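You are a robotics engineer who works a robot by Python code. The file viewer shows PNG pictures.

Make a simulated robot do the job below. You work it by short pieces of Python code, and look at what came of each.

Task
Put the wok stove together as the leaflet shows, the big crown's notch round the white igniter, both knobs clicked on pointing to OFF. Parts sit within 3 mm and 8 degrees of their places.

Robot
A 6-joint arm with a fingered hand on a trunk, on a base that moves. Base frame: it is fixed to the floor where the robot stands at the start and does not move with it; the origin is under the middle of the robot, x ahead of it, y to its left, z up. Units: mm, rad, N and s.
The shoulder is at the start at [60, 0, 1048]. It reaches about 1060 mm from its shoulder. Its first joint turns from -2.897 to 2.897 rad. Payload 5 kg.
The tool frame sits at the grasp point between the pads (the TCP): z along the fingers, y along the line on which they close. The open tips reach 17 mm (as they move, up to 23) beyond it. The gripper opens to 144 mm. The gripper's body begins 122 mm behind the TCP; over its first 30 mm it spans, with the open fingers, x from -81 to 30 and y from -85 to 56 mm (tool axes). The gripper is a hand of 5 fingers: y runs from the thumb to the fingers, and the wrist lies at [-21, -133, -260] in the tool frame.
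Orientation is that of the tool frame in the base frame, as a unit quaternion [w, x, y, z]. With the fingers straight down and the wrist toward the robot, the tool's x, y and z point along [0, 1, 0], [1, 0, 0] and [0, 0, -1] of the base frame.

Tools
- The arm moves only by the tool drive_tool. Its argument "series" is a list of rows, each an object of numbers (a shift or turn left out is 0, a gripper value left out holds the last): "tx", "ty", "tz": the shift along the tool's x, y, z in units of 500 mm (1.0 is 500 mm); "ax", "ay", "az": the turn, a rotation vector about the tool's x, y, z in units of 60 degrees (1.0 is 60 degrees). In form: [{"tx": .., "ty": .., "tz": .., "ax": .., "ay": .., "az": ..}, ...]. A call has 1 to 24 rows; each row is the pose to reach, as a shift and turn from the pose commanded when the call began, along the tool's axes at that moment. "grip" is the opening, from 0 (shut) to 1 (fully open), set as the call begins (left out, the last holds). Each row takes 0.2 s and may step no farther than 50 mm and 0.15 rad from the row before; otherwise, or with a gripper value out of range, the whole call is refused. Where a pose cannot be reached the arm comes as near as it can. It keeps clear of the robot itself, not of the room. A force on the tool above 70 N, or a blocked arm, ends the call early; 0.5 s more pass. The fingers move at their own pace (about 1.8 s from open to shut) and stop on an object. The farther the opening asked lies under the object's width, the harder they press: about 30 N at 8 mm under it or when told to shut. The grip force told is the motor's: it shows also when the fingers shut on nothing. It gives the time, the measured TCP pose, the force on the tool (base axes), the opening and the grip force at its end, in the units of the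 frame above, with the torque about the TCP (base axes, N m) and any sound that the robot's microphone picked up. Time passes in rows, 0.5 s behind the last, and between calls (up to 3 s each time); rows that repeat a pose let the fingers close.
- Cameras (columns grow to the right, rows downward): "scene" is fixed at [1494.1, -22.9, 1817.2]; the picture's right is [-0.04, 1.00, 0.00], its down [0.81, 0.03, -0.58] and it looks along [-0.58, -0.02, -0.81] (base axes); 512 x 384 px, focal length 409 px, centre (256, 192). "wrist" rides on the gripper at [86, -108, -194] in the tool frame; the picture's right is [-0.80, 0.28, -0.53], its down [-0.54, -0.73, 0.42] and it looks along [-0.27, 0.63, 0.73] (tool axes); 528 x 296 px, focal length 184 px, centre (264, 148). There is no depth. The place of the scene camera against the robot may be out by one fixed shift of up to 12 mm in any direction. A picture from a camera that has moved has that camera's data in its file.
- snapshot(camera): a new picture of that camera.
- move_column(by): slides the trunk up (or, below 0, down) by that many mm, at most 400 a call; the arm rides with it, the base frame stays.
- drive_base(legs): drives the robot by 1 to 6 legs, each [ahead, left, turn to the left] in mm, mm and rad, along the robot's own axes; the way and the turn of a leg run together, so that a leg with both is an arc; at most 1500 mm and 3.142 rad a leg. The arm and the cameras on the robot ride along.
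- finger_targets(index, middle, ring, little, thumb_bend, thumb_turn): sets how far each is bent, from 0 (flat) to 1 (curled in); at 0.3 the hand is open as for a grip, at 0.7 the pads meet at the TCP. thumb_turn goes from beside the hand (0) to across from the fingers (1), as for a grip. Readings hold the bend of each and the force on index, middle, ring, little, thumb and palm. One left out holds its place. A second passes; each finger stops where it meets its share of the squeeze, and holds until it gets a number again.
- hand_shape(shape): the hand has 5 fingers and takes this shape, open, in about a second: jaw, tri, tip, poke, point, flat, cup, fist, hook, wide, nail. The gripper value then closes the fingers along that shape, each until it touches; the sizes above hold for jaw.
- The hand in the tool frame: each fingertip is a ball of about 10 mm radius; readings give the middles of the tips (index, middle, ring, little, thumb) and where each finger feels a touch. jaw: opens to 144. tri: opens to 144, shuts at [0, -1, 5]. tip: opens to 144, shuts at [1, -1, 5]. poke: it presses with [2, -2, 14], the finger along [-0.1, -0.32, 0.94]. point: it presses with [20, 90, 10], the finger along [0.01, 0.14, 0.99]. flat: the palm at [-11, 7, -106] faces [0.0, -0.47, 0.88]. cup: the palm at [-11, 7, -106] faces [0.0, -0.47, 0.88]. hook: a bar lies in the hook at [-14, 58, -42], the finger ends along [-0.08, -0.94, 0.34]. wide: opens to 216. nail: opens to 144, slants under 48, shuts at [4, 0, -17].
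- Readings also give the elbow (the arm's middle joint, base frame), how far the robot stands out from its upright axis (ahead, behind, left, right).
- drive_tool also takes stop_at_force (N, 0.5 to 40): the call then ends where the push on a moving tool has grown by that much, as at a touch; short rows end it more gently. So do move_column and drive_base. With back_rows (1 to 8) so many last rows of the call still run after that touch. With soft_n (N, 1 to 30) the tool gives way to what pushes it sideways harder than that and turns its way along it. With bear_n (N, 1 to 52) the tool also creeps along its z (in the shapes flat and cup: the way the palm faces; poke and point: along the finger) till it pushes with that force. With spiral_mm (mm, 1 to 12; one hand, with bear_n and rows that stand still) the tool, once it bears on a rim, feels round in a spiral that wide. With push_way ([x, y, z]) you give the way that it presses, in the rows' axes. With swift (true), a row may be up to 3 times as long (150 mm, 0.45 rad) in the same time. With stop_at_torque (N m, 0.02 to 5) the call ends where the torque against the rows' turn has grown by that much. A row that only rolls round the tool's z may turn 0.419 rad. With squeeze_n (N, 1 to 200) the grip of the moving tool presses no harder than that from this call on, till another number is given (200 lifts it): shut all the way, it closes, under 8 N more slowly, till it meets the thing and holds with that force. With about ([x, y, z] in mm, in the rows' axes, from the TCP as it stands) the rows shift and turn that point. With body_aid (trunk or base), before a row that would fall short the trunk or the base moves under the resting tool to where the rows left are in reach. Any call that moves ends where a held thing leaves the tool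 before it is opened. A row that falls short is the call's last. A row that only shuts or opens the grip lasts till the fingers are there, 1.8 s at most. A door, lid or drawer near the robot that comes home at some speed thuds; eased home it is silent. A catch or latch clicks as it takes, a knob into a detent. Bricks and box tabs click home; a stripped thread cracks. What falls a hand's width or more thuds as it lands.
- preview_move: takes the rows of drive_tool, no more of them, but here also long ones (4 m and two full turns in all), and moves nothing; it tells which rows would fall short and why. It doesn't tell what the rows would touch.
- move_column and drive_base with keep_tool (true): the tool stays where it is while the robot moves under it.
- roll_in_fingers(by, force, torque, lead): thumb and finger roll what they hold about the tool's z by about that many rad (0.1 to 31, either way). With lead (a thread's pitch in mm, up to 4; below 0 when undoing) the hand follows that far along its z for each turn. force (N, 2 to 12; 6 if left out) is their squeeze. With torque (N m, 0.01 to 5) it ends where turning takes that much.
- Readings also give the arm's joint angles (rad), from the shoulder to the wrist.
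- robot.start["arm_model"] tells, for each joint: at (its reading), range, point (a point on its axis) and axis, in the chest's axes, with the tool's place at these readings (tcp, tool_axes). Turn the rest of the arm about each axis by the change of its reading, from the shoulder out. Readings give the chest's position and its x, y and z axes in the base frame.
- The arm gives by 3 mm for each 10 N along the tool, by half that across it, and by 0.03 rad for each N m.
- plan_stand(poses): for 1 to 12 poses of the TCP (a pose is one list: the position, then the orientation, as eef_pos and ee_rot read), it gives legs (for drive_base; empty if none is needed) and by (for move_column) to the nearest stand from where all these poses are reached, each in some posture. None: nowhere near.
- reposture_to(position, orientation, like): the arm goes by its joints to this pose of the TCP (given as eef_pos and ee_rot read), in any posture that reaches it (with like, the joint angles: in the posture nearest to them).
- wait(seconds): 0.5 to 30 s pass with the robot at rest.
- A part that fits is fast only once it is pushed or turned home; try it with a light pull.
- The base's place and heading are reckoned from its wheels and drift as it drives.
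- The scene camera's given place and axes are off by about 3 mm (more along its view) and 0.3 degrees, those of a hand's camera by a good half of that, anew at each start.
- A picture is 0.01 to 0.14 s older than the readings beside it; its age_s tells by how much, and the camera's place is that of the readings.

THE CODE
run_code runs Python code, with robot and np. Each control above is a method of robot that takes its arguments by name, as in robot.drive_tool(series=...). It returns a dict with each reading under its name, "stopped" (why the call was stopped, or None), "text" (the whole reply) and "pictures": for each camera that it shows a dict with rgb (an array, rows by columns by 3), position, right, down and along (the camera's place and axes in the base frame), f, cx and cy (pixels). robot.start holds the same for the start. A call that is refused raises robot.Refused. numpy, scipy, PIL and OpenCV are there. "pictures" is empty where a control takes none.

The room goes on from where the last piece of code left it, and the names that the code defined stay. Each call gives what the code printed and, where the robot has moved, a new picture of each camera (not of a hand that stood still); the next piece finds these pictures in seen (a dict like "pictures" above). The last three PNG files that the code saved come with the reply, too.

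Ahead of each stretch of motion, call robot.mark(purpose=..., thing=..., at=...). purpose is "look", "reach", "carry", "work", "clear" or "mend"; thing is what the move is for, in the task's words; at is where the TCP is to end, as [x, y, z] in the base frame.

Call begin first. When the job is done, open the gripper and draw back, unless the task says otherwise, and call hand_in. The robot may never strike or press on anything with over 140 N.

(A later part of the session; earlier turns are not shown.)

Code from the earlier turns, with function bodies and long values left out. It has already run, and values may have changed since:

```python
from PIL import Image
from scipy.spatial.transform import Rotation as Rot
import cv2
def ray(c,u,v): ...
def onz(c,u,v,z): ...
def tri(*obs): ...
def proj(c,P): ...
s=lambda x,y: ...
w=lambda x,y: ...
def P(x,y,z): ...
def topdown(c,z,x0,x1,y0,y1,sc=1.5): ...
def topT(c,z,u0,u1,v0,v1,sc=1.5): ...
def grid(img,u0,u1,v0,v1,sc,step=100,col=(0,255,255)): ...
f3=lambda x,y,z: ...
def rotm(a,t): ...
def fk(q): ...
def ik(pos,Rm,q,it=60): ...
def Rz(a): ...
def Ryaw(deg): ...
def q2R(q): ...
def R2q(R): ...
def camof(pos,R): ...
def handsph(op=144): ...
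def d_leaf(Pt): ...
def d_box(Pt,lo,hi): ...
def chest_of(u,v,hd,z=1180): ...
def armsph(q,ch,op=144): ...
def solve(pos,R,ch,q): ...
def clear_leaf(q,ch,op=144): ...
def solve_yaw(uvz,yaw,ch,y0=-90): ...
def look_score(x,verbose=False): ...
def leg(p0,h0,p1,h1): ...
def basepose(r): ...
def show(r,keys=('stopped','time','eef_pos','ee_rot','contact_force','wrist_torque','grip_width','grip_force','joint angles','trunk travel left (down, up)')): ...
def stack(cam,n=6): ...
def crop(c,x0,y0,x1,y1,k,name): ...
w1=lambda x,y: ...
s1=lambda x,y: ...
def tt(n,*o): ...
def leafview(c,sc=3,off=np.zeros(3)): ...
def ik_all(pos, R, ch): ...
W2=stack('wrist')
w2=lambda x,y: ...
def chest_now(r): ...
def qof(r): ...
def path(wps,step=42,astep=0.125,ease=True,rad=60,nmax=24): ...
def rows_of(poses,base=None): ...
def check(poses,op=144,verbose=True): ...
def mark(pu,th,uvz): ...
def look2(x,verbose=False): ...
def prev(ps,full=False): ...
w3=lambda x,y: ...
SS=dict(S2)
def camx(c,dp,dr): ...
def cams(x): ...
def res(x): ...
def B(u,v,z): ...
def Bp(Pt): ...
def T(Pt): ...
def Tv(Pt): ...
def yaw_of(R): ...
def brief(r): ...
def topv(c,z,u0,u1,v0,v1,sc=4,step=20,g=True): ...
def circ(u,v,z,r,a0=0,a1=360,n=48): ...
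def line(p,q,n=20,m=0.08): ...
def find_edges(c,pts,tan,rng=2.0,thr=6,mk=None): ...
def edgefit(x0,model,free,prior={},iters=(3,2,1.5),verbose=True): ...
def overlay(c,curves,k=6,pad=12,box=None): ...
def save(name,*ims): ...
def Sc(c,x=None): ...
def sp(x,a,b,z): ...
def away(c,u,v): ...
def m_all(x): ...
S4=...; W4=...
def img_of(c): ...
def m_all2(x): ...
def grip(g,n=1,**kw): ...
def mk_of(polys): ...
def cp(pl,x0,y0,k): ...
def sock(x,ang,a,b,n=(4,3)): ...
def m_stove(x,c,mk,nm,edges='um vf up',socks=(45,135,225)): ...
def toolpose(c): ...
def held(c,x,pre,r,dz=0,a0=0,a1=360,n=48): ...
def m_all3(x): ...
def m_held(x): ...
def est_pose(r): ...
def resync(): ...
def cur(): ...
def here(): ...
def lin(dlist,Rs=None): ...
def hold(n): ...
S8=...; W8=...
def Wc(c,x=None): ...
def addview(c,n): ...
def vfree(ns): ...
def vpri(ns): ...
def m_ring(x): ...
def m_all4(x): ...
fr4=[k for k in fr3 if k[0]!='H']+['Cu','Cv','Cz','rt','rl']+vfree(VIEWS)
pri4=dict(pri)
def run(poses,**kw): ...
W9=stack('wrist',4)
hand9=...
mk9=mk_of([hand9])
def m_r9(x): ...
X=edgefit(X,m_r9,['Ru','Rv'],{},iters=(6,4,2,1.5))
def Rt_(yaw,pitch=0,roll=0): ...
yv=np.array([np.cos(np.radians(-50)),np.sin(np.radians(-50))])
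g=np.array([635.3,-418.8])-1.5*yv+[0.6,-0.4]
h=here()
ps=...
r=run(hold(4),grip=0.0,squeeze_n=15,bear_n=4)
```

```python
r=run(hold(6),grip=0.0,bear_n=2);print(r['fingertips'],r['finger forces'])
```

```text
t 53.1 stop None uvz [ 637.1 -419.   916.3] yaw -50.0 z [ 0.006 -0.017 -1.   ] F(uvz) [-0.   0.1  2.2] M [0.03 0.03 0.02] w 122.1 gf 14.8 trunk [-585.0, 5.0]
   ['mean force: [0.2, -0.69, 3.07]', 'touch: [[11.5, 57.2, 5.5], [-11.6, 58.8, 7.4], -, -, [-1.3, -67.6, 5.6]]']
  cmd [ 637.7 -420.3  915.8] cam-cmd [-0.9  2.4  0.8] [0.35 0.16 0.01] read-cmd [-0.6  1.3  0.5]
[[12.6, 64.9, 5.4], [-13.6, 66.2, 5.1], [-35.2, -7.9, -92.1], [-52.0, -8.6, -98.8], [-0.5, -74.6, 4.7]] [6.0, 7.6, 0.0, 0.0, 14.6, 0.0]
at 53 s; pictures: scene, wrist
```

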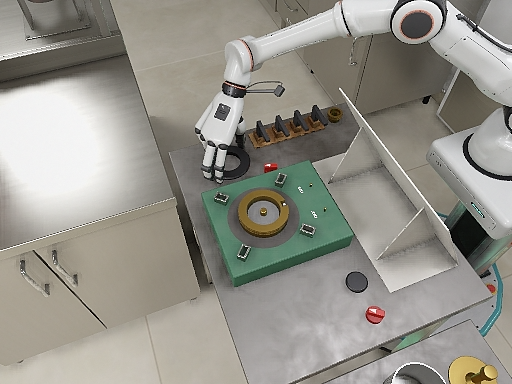

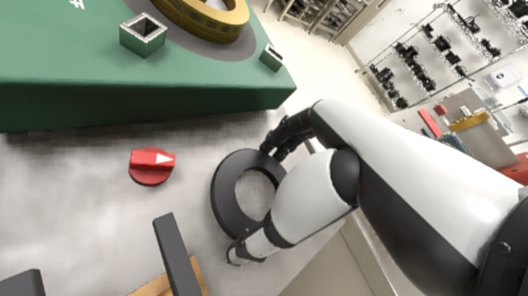

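```python
mark('carry','ring cap',(875,-407,1010))
r=run(lin([(0,0,z) for z in(2,6,12,19,26)]));print(r['fingertips'],r['finger forces'])
W9=stack('wrist',4);crop(W9,150,100,340,296,6,'a.png')
```

```text
t 54.5 stop None uvz [ 638.1 -419.8  940.5] yaw -50.1 z [ 0.008 -0.015 -1.   ] F(uvz) [ 0.4 -0.5 -2.7] M [ 0.01 -0.    0.01] w 122.4 gf 14.5 trunk [-585.0, 5.0]
   ['touch: [[10.3, 58.5, 5.4], [-11.5, 57.8, 6.9], -, -, [-1.1, -66.7, 4.1]]']
  cmd [ 636.9 -418.3  942.5] cam-cmd [ 0.8 -0.2 -1. ] [-0.11 -0.09  0.02] read-cmd [ 1.2 -1.5 -2. ]
[[12.6, 64.9, 5.4], [-13.6, 66.2, 5.1], [-34.8, -6.0, -92.3], [-51.6, -6.8, -100.7], [-0.5, -74.6, 4.7]] [6.3, 6.4, 0.0, 0.1, 12.9, 0.0]
at 54 s; pictures: scene, wrist, a.png
```

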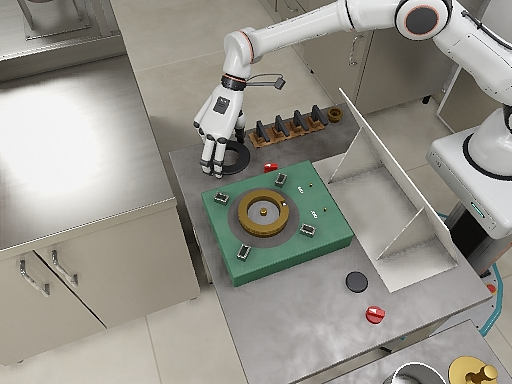

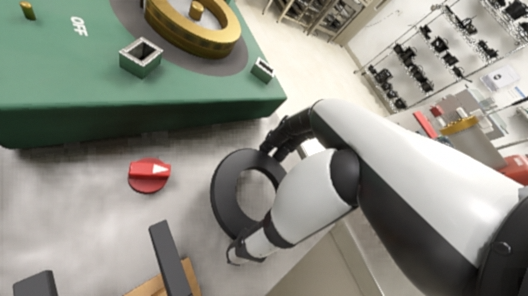

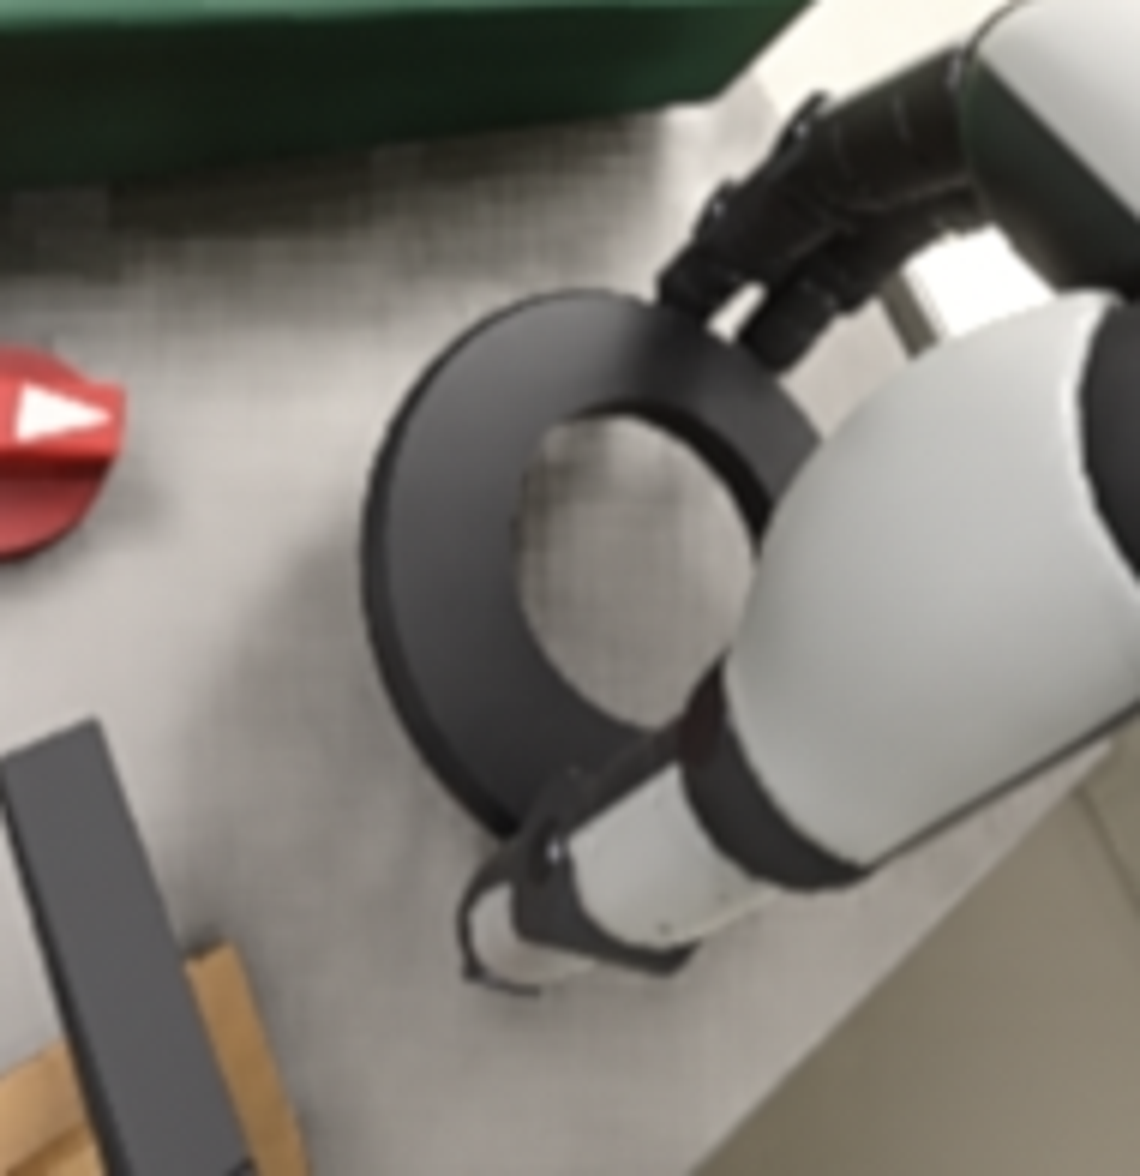

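```python
Rg=cur()[1];h=here()
g=np.array([875.5,-407.4])+4*yv
ps=path([((h[0]+8,h[1],1022),Rg),((760,-414,1036),Rg),((g[0],g[1],1027),Rg)],step=30,rad=40);check(ps)
r=run(ps);print(r['fingertips'],r['finger forces'])
W10=stack('wrist');S10=stack('scene',6)
crop(W10,60,60,380,296,5,'a.png');crop(S10,180,120,380,300,7,'b.png')
```

```text
rows 12 leaf clear 96 max dq 0.08 err 0.0 min q6 0.91 q end [ 0.303  0.481  1.653  0.574  0.912 -1.765]
t 57.8 stop None uvz [ 877.9 -411.4 1025.1] yaw -49.6 z [ 0.014 -0.016 -1.   ] F(uvz) [ 0.1 -0.4 -2.5] M [ 0.02 -0.04  0.01] w 122.5 gf 15.0 trunk [-585.0, 5.0]
   ['touch: [[11.0, 57.2, 6.0], [-11.8, 58.0, 6.7], -, -, [-1.2, -66.0, 3.1]]']
  cmd [ 878.1 -410.5 1027. ] cam-cmd [-1.8  0.8 -1.7] [-0.15 -0.38  0.38] read-cmd [-0.2 -1.  -1.9]
[[12.6, 64.9, 5.4], [-13.0, 65.3, 5.3], [-34.8, -6.0, -92.3], [-51.6, -6.8, -100.7], [-0.5, -74.6, 4.7]] [6.0, 6.1, 0.1, 0.1, 12.1, 0.1]
at 58 s; pictures: scene, wrist, a.png, b.png
```

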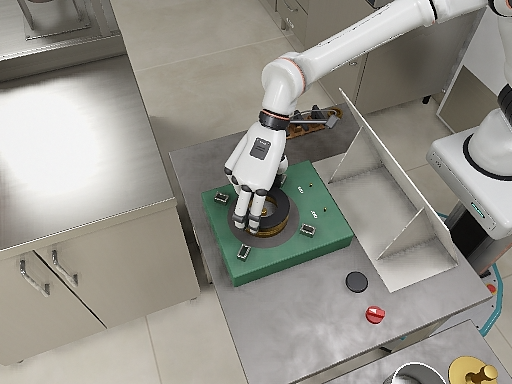

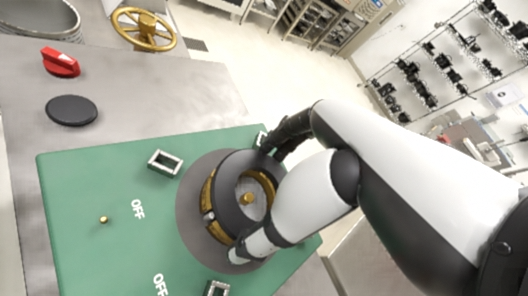

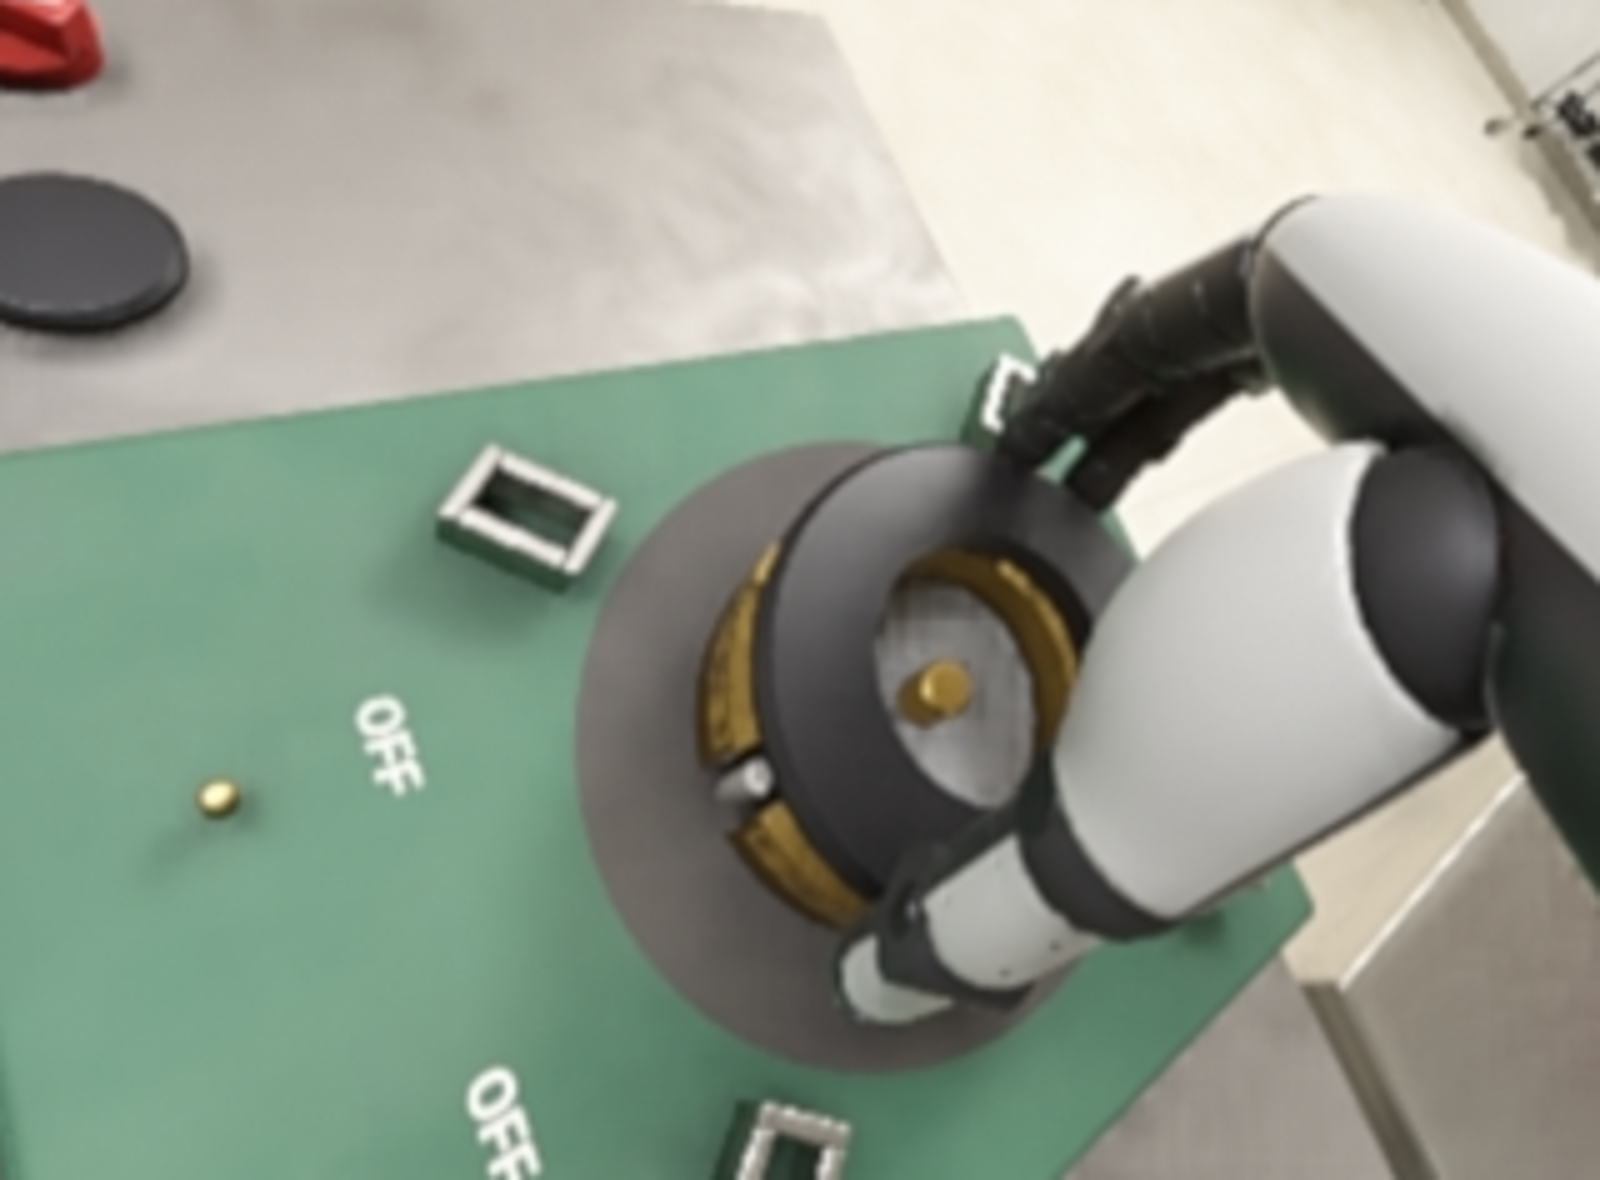

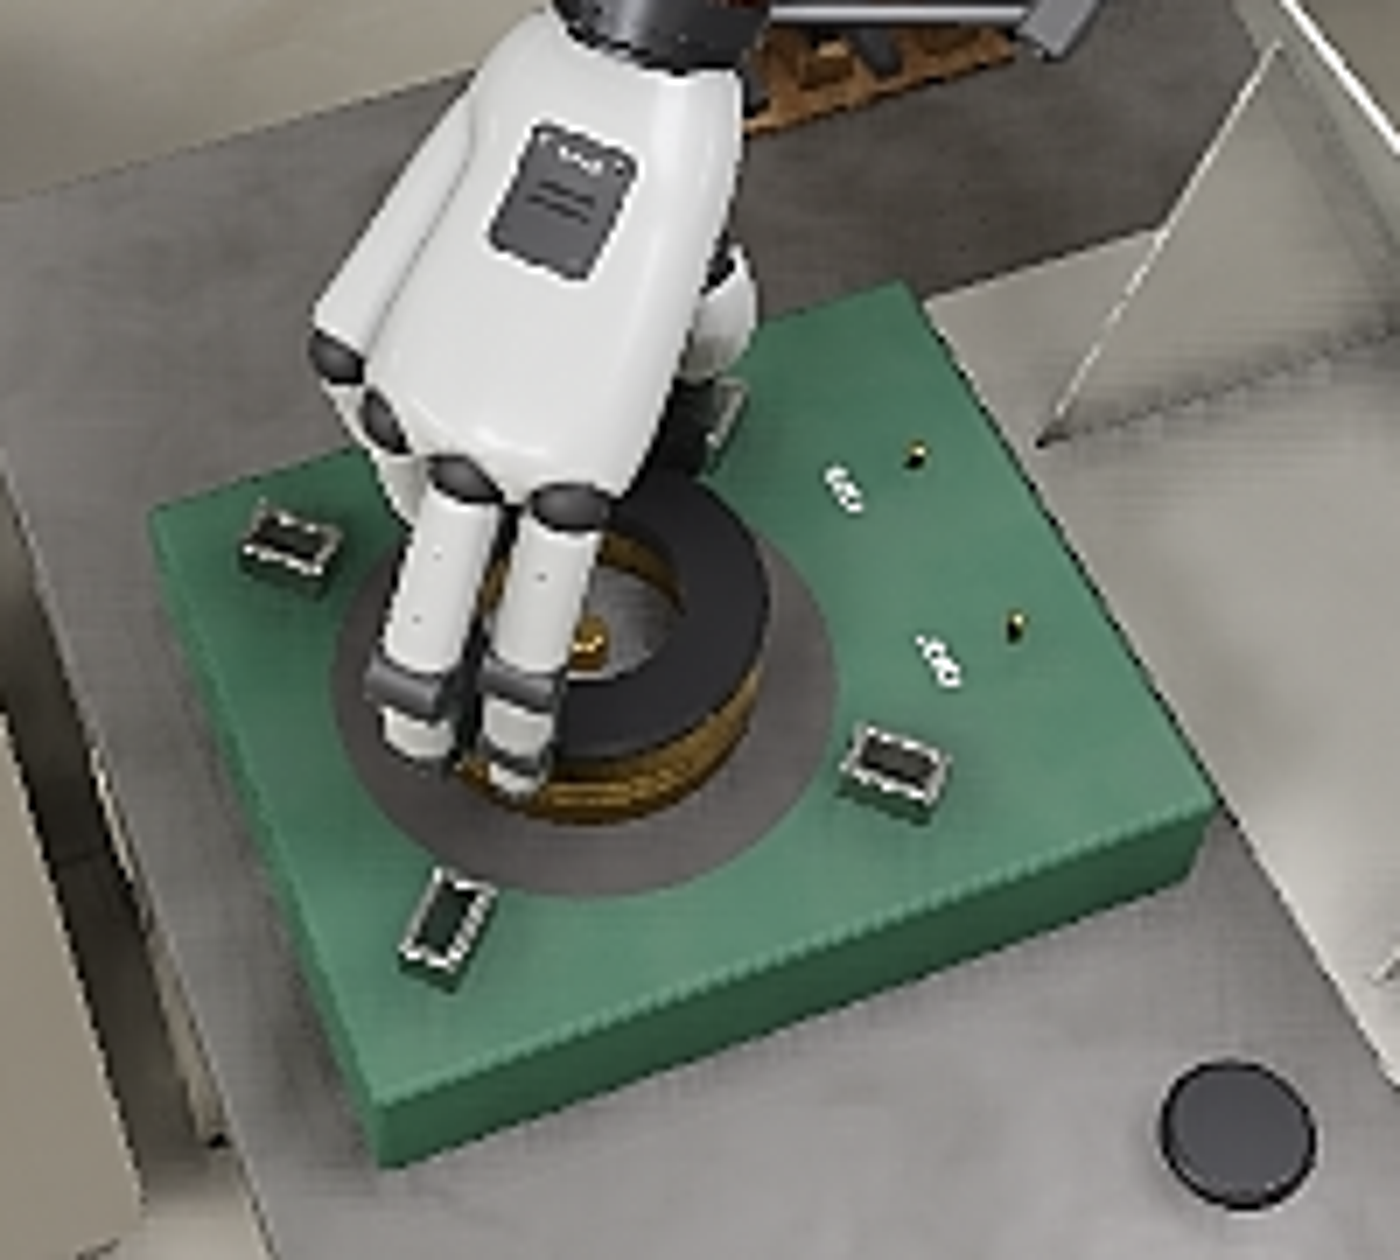

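```python
def wcirc(x,pre,r,dz=0,a0=0,a1=360,n=48):
    Rl=Rot.from_rotvec(np.radians([x[pre+'a'],x[pre+'b'],0])).as_matrix()
    P_,t=circ(0,0,dz,r,a0,a1,n);return P_@Rl.T+np.array([x[pre+'u'],x[pre+'v'],x[pre+'z']]),t@Rl.T
addview(W10,'I')
hand10=cp([(1000,440),(1040,350),(1130,275),(1250,240),(1300,190),(1400,190),(2400,600),(2400,1180),(1600,1180),(1490,740),(1170,930),(1090,945),(1020,1010),(880,1030),(830,980),(890,880),(930,840),(1020,810),(1060,700),(1130,590),(1150,565),(1100,515),(1060,490)],60,60,5)
ring10=cp([(690,700),(770,540),(850,455),(950,440),(1150,565),(1020,810),(840,940),(720,830)],60,60,5)
mk10=mk_of([hand10,ring10]);mk10h=mk_of([hand10])
X.update(Qu=875,Qv=-407,Qz=1021,Qa=0,Qb=0)
def m_10(x):
    G=Wc(W10,x);a=away(G,x['Qu'],x['Qv']);S=Sc(S10,x)
    L=m_stove(x,G,mk10,'I',edges='',socks=(45,))
    L+=[('o',G,wcirc(x,'Q',x['rro'],0,a-90,a+90,40),mk10h),('i',G,wcirc(x,'Q',x['rri'],0,a+90,a+270,24),mk10h),
      ('ob',G,wcirc(x,'Q',x['rro'],-x['rt'],a+95,a+265,30),mk10h),('ib',G,wcirc(x,'Q',x['rri'],-x['rl'],a-60,a+60,14),mk10h),
      ('So',S,wcirc(x,'Q',x['rro'],0,75,135,10),None),('Sob',S,wcirc(x,'Q',x['rro'],-x['rt'],-15,60,12),None),('Si',S,wcirc(x,'Q',x['rri'],0,-10,70,10),None)]
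    return L
X=edgefit(X,m_10,['Qu','Qv','Qz','Qa','Qb']+vfree('I'),dict(vpri('I'),Qa=(0,1),Qb=(0,1)),iters=(3,2,1.5))
M=m_10(X)
save('a.png',overlay(Wc(W10),[m[2] for m in M if m[0][0]!='S'],7),overlay(Sc(S10),[m[2] for m in M if m[0][0]=='S'],9))
```

```text
Qu=874.32(0.15)  Qv=-408.62(0.17)  Qz=1019.54(0.41)  Qa=0.12(0.38)  Qb=1.67(0.46)  I_x=1.70(0.44)  I_y=-0.61(0.35)  I_z=0.24(0.32)  I_a=-0.04(0.08)  I_b=-0.06(0.09)  I_c=0.09(0.08)
Idisc:27 -0.02/0.09  Iko45:14 0.06/0.15  Iki45:14 -0.06/0.12  o:7 -0.02/0.51  i:16 0.01/0.39  ob:18 -0.00/0.39  ib:6 0.19/0.46  So:8 0.10/0.24  Sob:11 0.05/0.33  Si:5 0.16/0.13
at 58 s; pictures: a.png
```

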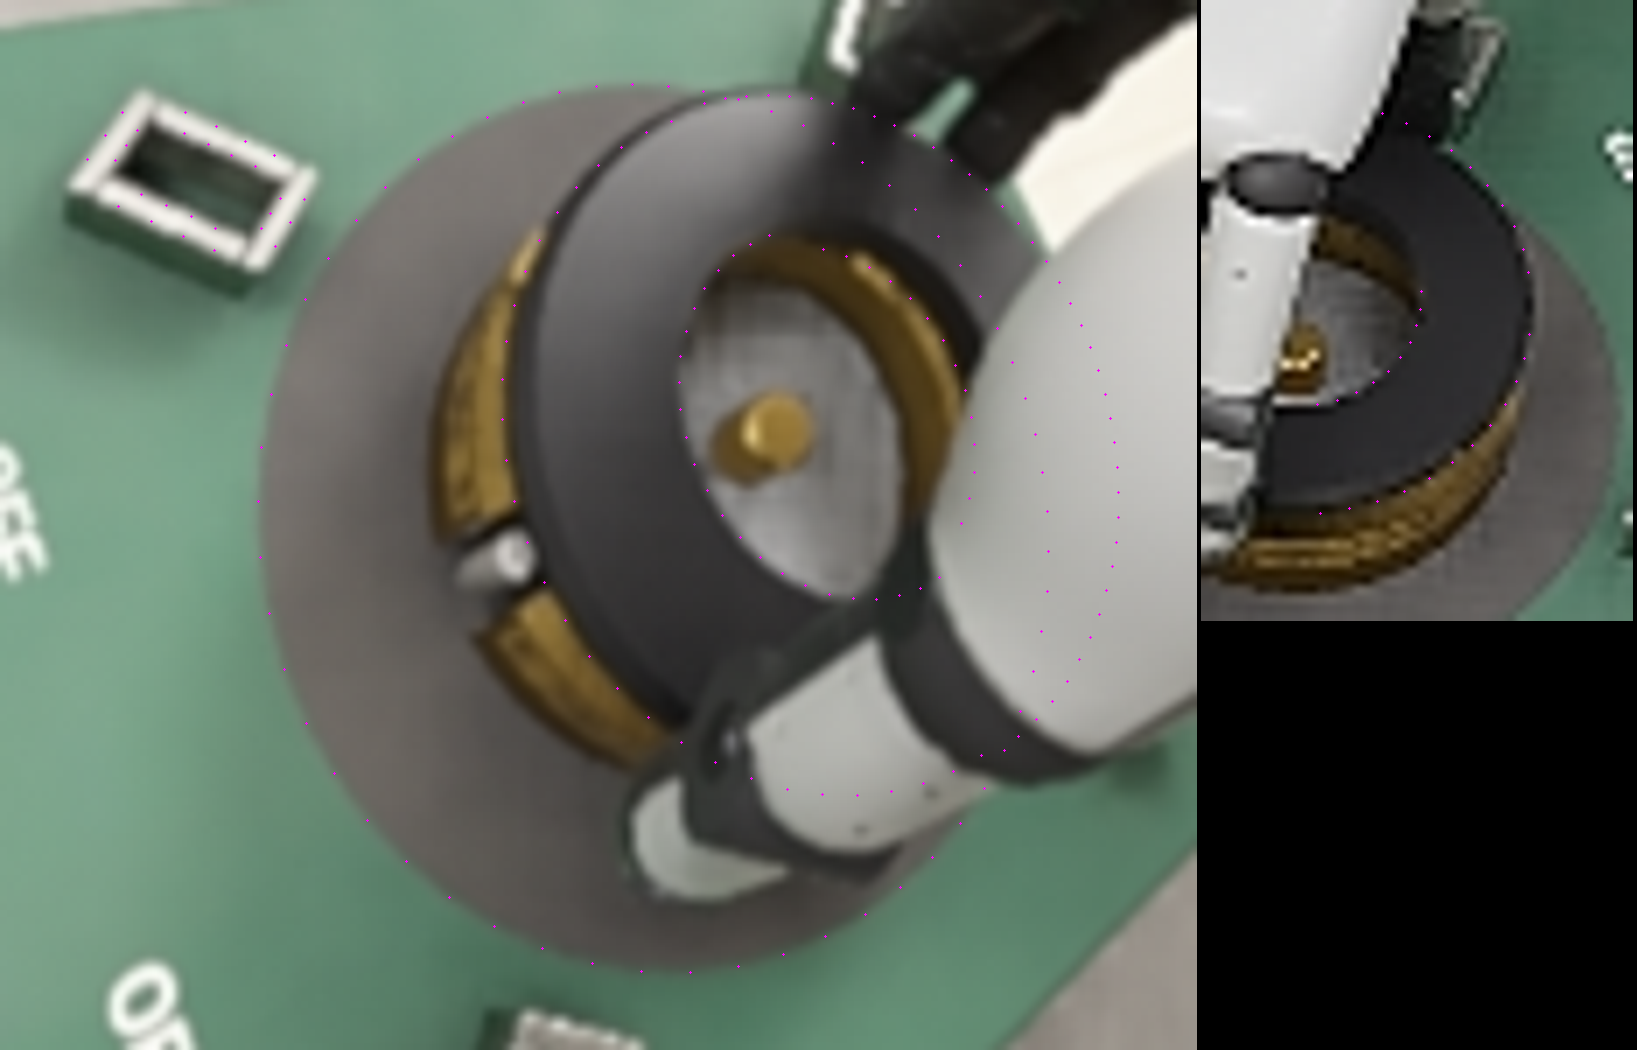

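```python
d=np.array([1.2,1.2])
dl=[(d[0]*.7,d[1]*.7,-3)]+[(d[0],d[1],-z) for z in (6.5,9.5,12,14,16,17.5,19,20.5,22)]
mark('carry','ring cap',here()+[d[0],d[1],-17])
r=run(lin(dl),stop_at_force=5);print(r['fingertips'],r['finger forces'])
W11=stack('wrist');S11=stack('scene',6)
crop(W11,130,100,340,296,6,'a.png');crop(S11,210,160,320,260,10,'b.png')
```

```text
t 60.3 stop None uvz [ 879.5 -409.  1006.6] yaw -49.5 z [ 0.015 -0.022 -1.   ] F(uvz) [0.7 0.4 2.3] M [-0.19 -0.2   0.07] w 117.2 gf 14.9 trunk [-585.0, 5.0]
   ['touch: [[11.2, 57.8, 8.2], [-11.7, 59.2, 7.6], -, -, [-1.2, -64.9, 4.9]]']
  cmd [ 879.3 -409.3 1005. ] cam-cmd [0.1 2.4 4.4] [-0.2  -0.45  0.48] read-cmd [0.2 0.3 1.6]
[[11.9, 62.0, 6.5], [-12.1, 62.5, 5.2], [-35.3, -6.1, -93.6], [-51.6, -6.8, -100.7], [-0.2, -71.0, 5.2]] [4.7, 4.8, 0.0, 0.0, 8.6, 0.0]
at 60 s; pictures: scene, wrist, a.png, b.png
```

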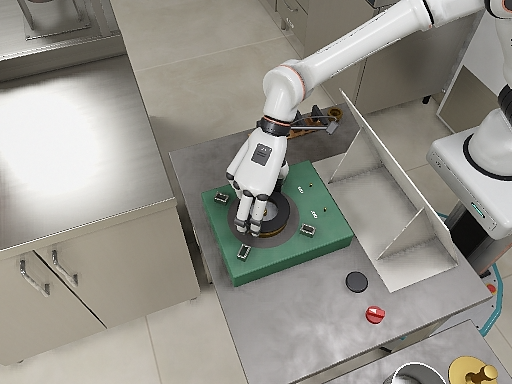

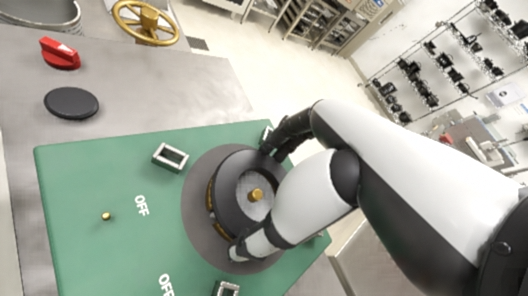

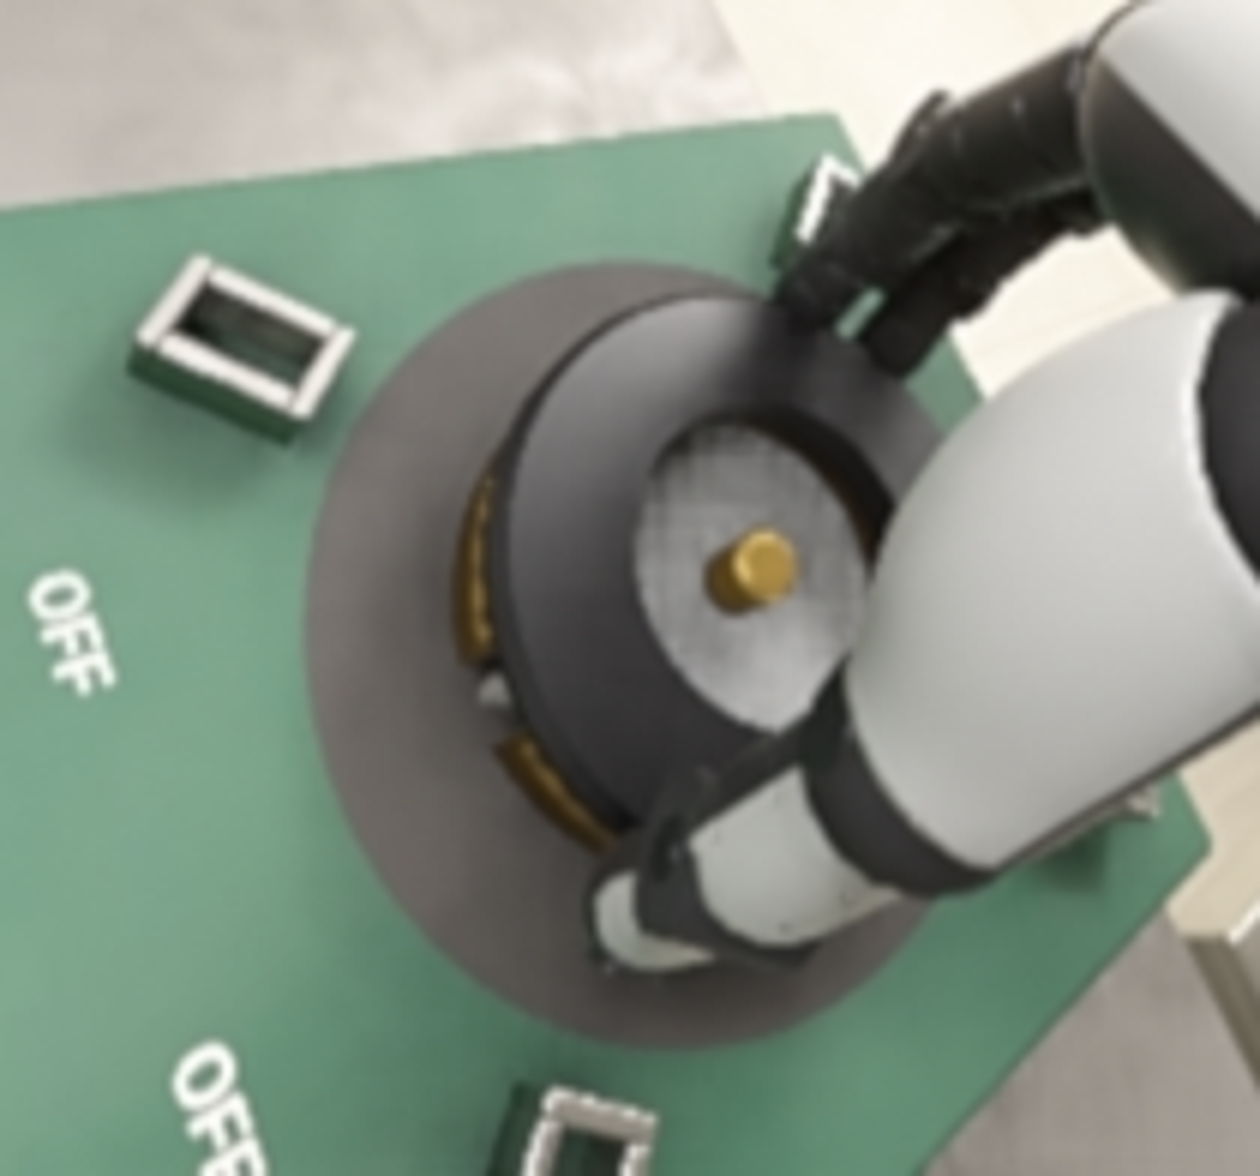

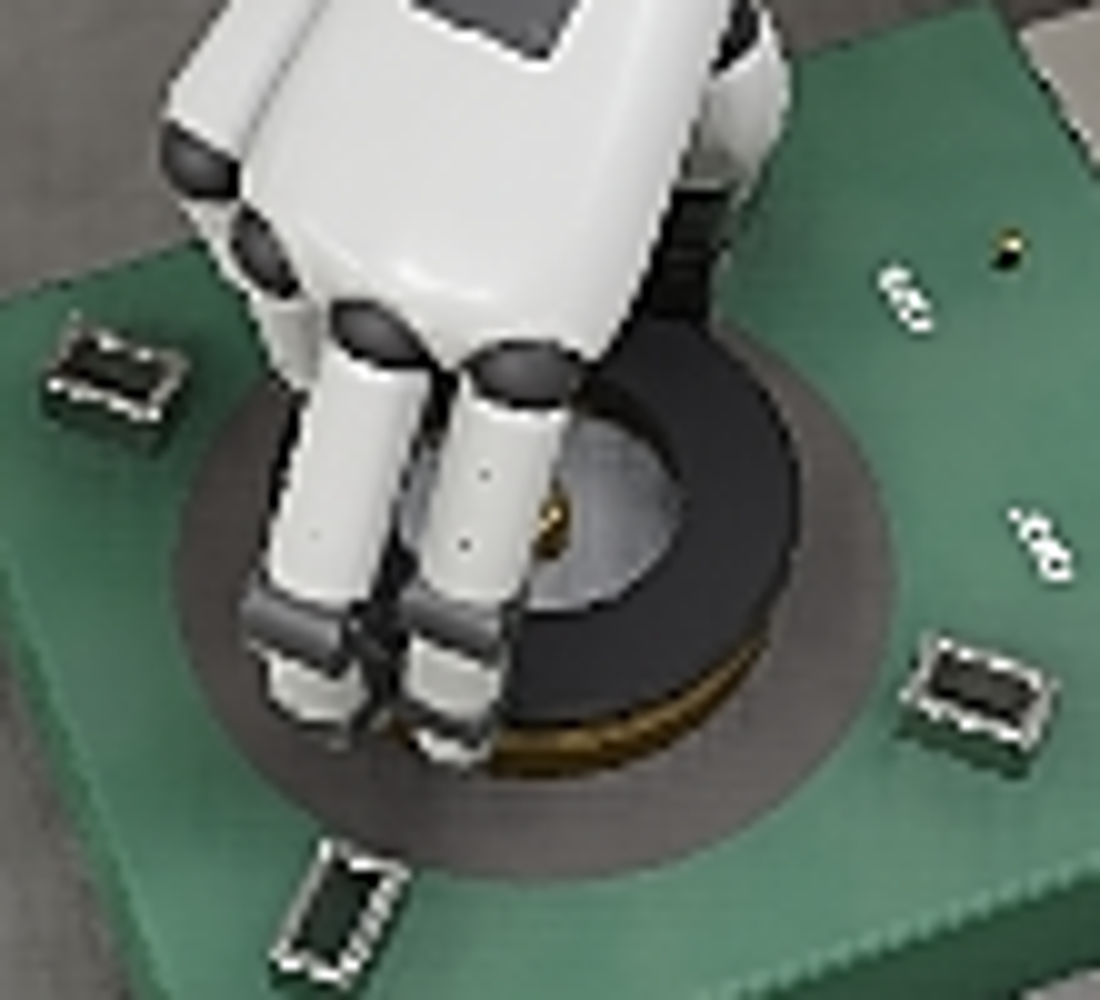

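```python
addview(W11,'J');X.update(Qu=875.5,Qv=-407.4,Qz=1003,Qa=0,Qb=0)
def m_11(x):
    G=Wc(W11,x);a=away(G,x['Qu'],x['Qv']);S=Sc(S11,x)
    L=m_stove(x,G,mk10,'J',edges='',socks=(45,))
    L+=[('o',G,wcirc(x,'Q',x['rro'],0,a-90,a+90,40),mk10h),('i',G,wcirc(x,'Q',x['rri'],0,a+90,a+270,24),mk10h),
      ('ob',G,wcirc(x,'Q',x['rro'],-x['rt'],a+95,a+265,30),mk10h),('ib',G,wcirc(x,'Q',x['rri'],-x['rl'],a-60,a+60,14),mk10h),
      ('So',S,wcirc(x,'Q',x['rro'],0,75,125,10),None),('Sob',S,wcirc(x,'Q',x['rro'],-x['rt'],-15,60,12),None),('Si',S,wcirc(x,'Q',x['rri'],0,-10,70,10),None)]
    return L
X=edgefit(X,m_11,['Qu','Qv','Qz','Qa','Qb']+vfree('J'),dict(vpri('J'),Qa=(0,2),Qb=(0,2),J_z=(0,2)),iters=(3,2,1.5))
M=m_11(X)
save('a.png',overlay(Wc(W11),[m[2] for m in M if m[0][0]!='S'],7),overlay(Sc(S11),[m[2] for m in M if m[0][0]=='S'],9))
```

```text
Qu=875.10(0.15)  Qv=-406.77(0.17)  Qz=1001.89(0.43)  Qa=-0.39(0.45)  Qb=2.83(0.49)  J_x=0.12(0.28)  J_y=-1.53(0.45)  J_z=-1.12(0.32)  J_a=-0.08(0.11)  J_b=0.01(0.06)  J_c=0.04(0.06)
Jdisc:35 -0.00/0.12  Jko45:14 0.01/0.16  Jki45:14 -0.08/0.13  o:7 -0.03/0.30  i:16 0.09/0.62  ob:14 -0.05/0.47  ib:3 0.94/0.47  So:8 0.11/0.20  Sob:11 -0.25/0.41  Si:9 0.12/0.18
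at 60 s; pictures: a.png
```

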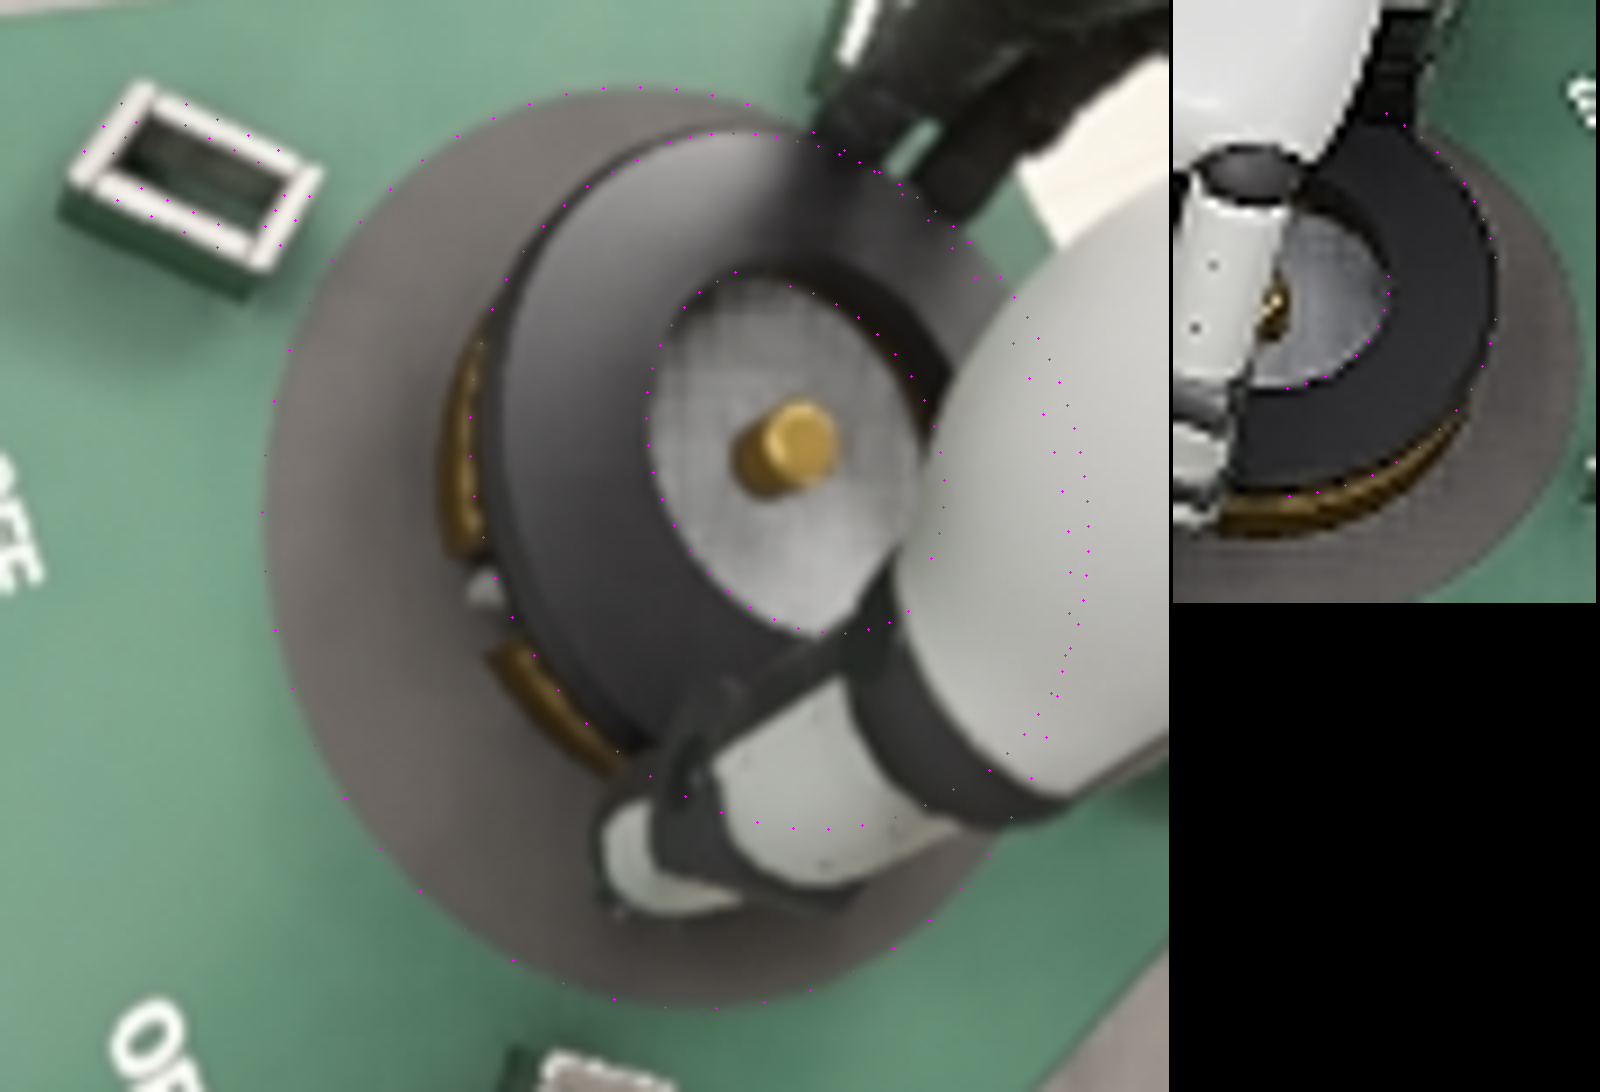

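```python
def finger(mcp,tip,L=(50,32,24),k=0.75):
    # planar 3-link with DIP = k*PIP
    d=np.array(tip[1:])-np.array(mcp[1:]);D=np.linalg.norm(d);best=None
    for a in np.linspace(0,1.8,181):
        an=np.array([0,a,a+k*a]);e=np.array([(L*np.cos(an)).sum(),(L*np.sin(an)).sum()])
        if best is None or abs(np.linalg.norm(e)-D)<best[0]:best=(abs(np.linalg.norm(e)-D),an,e)
    an=best[1]+np.arctan2(d[1],d[0])-np.arctan2(best[2][1],best[2][0])
    J=np.array(mcp[1:])+np.cumsum(np.c_[np.array(L)*np.cos(an),np.array(L)*np.sin(an)],0)
    xs=np.interp([.47,.77,1],[0,1],[mcp[0],tip[0]]);return np.vstack([mcp,np.c_[xs,J]])
_HC={}
def handsph(op=144):
    op=int(round(op/4)*4)
    if op in _HC:return _HC[op]
    h=op/2+9;L=[]
    for mcp,tip in(((8,46,-80),(12,h,5.5)),((-15,48,-78),(-13,h,6))):
        J=finger(mcp,tip)
        for i,rr in enumerate((11.5,10.5,9.5)):
            for t in(0,.33,.66):L.append((*(J[i]+(J[i+1]-J[i])*t),rr))
        L.append((*J[3],9.5))
    for mcp,pip,tip in(((-42,42,-78),(-40,18,-32),(-35,-10,-75)),((-68,32,-85),(-62,10,-42),(-52,-12,-85))):
        for a,b in((mcp,pip),(pip,tip)):
            for t in(0,.33,.66,1):L.append((*(np.array(a)+(np.array(b)-a)*t),12))
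    L+=[(0,-h,4,10),(1,-0.85*h-17,-14,11),(3,-0.7*h-24,-32,12),(8,-0.5*h-28,-55,15),(12,-0.3*h-30,-80,19),(8,-45,-110,24),(-5,15,-105,25),(-45,10,-108,28),(-10,-15,-125,30),(-45,-15,-128,32),(-21,-45,-150,38),(-21,-80,-190,42),(-21,-110,-230,45),(-21,-133,-260,55),(90,-114,-204,20),(60,-104,-200,9),(35,-95,-197,9)]
    _HC[op]=np.array(L,float);return _HC[op]
def ovhand(c,wc,op,box,k=7):
    p_,Rt=toolpose(wc);H=handsph(op);Pw=H[:,:3]@Rt.T+p_;uv=proj(c,Pw);dd=(Pw-c['position'])@c['along']
    x0,y0,x1,y1=box;im=np.array(Image.fromarray(c['rgb']).crop(box).resize(((x1-x0)*k,(y1-y0)*k),Image.BICUBIC))
    for a,z,rr in zip(uv,dd,H[:,3]):
        if z>30:cv2.circle(im,(int((a[0]-x0)*k),int((a[1]-y0)*k)),int(rr*c['f']/z*k),(255,0,255),1)
    return im
save('a.png',ovhand(Sc(S4),W4,144,(240,170,400,370),5),ovhand(Sc(S8),W8,144,(170,10,300,190),5))
save('b.png',*[topv(c,z,540,660,-160,-10,5,10) for c,z in((Wc(W2),926),(Sc(SS),926))])
save('c.png',*[topv(c,z,540,660,-320,-100,4,10) for c,z in((Wc(W2),967),(Sc(SS),967))])
```

```text
at 60 s; pictures: a.png, b.png, c.png
```

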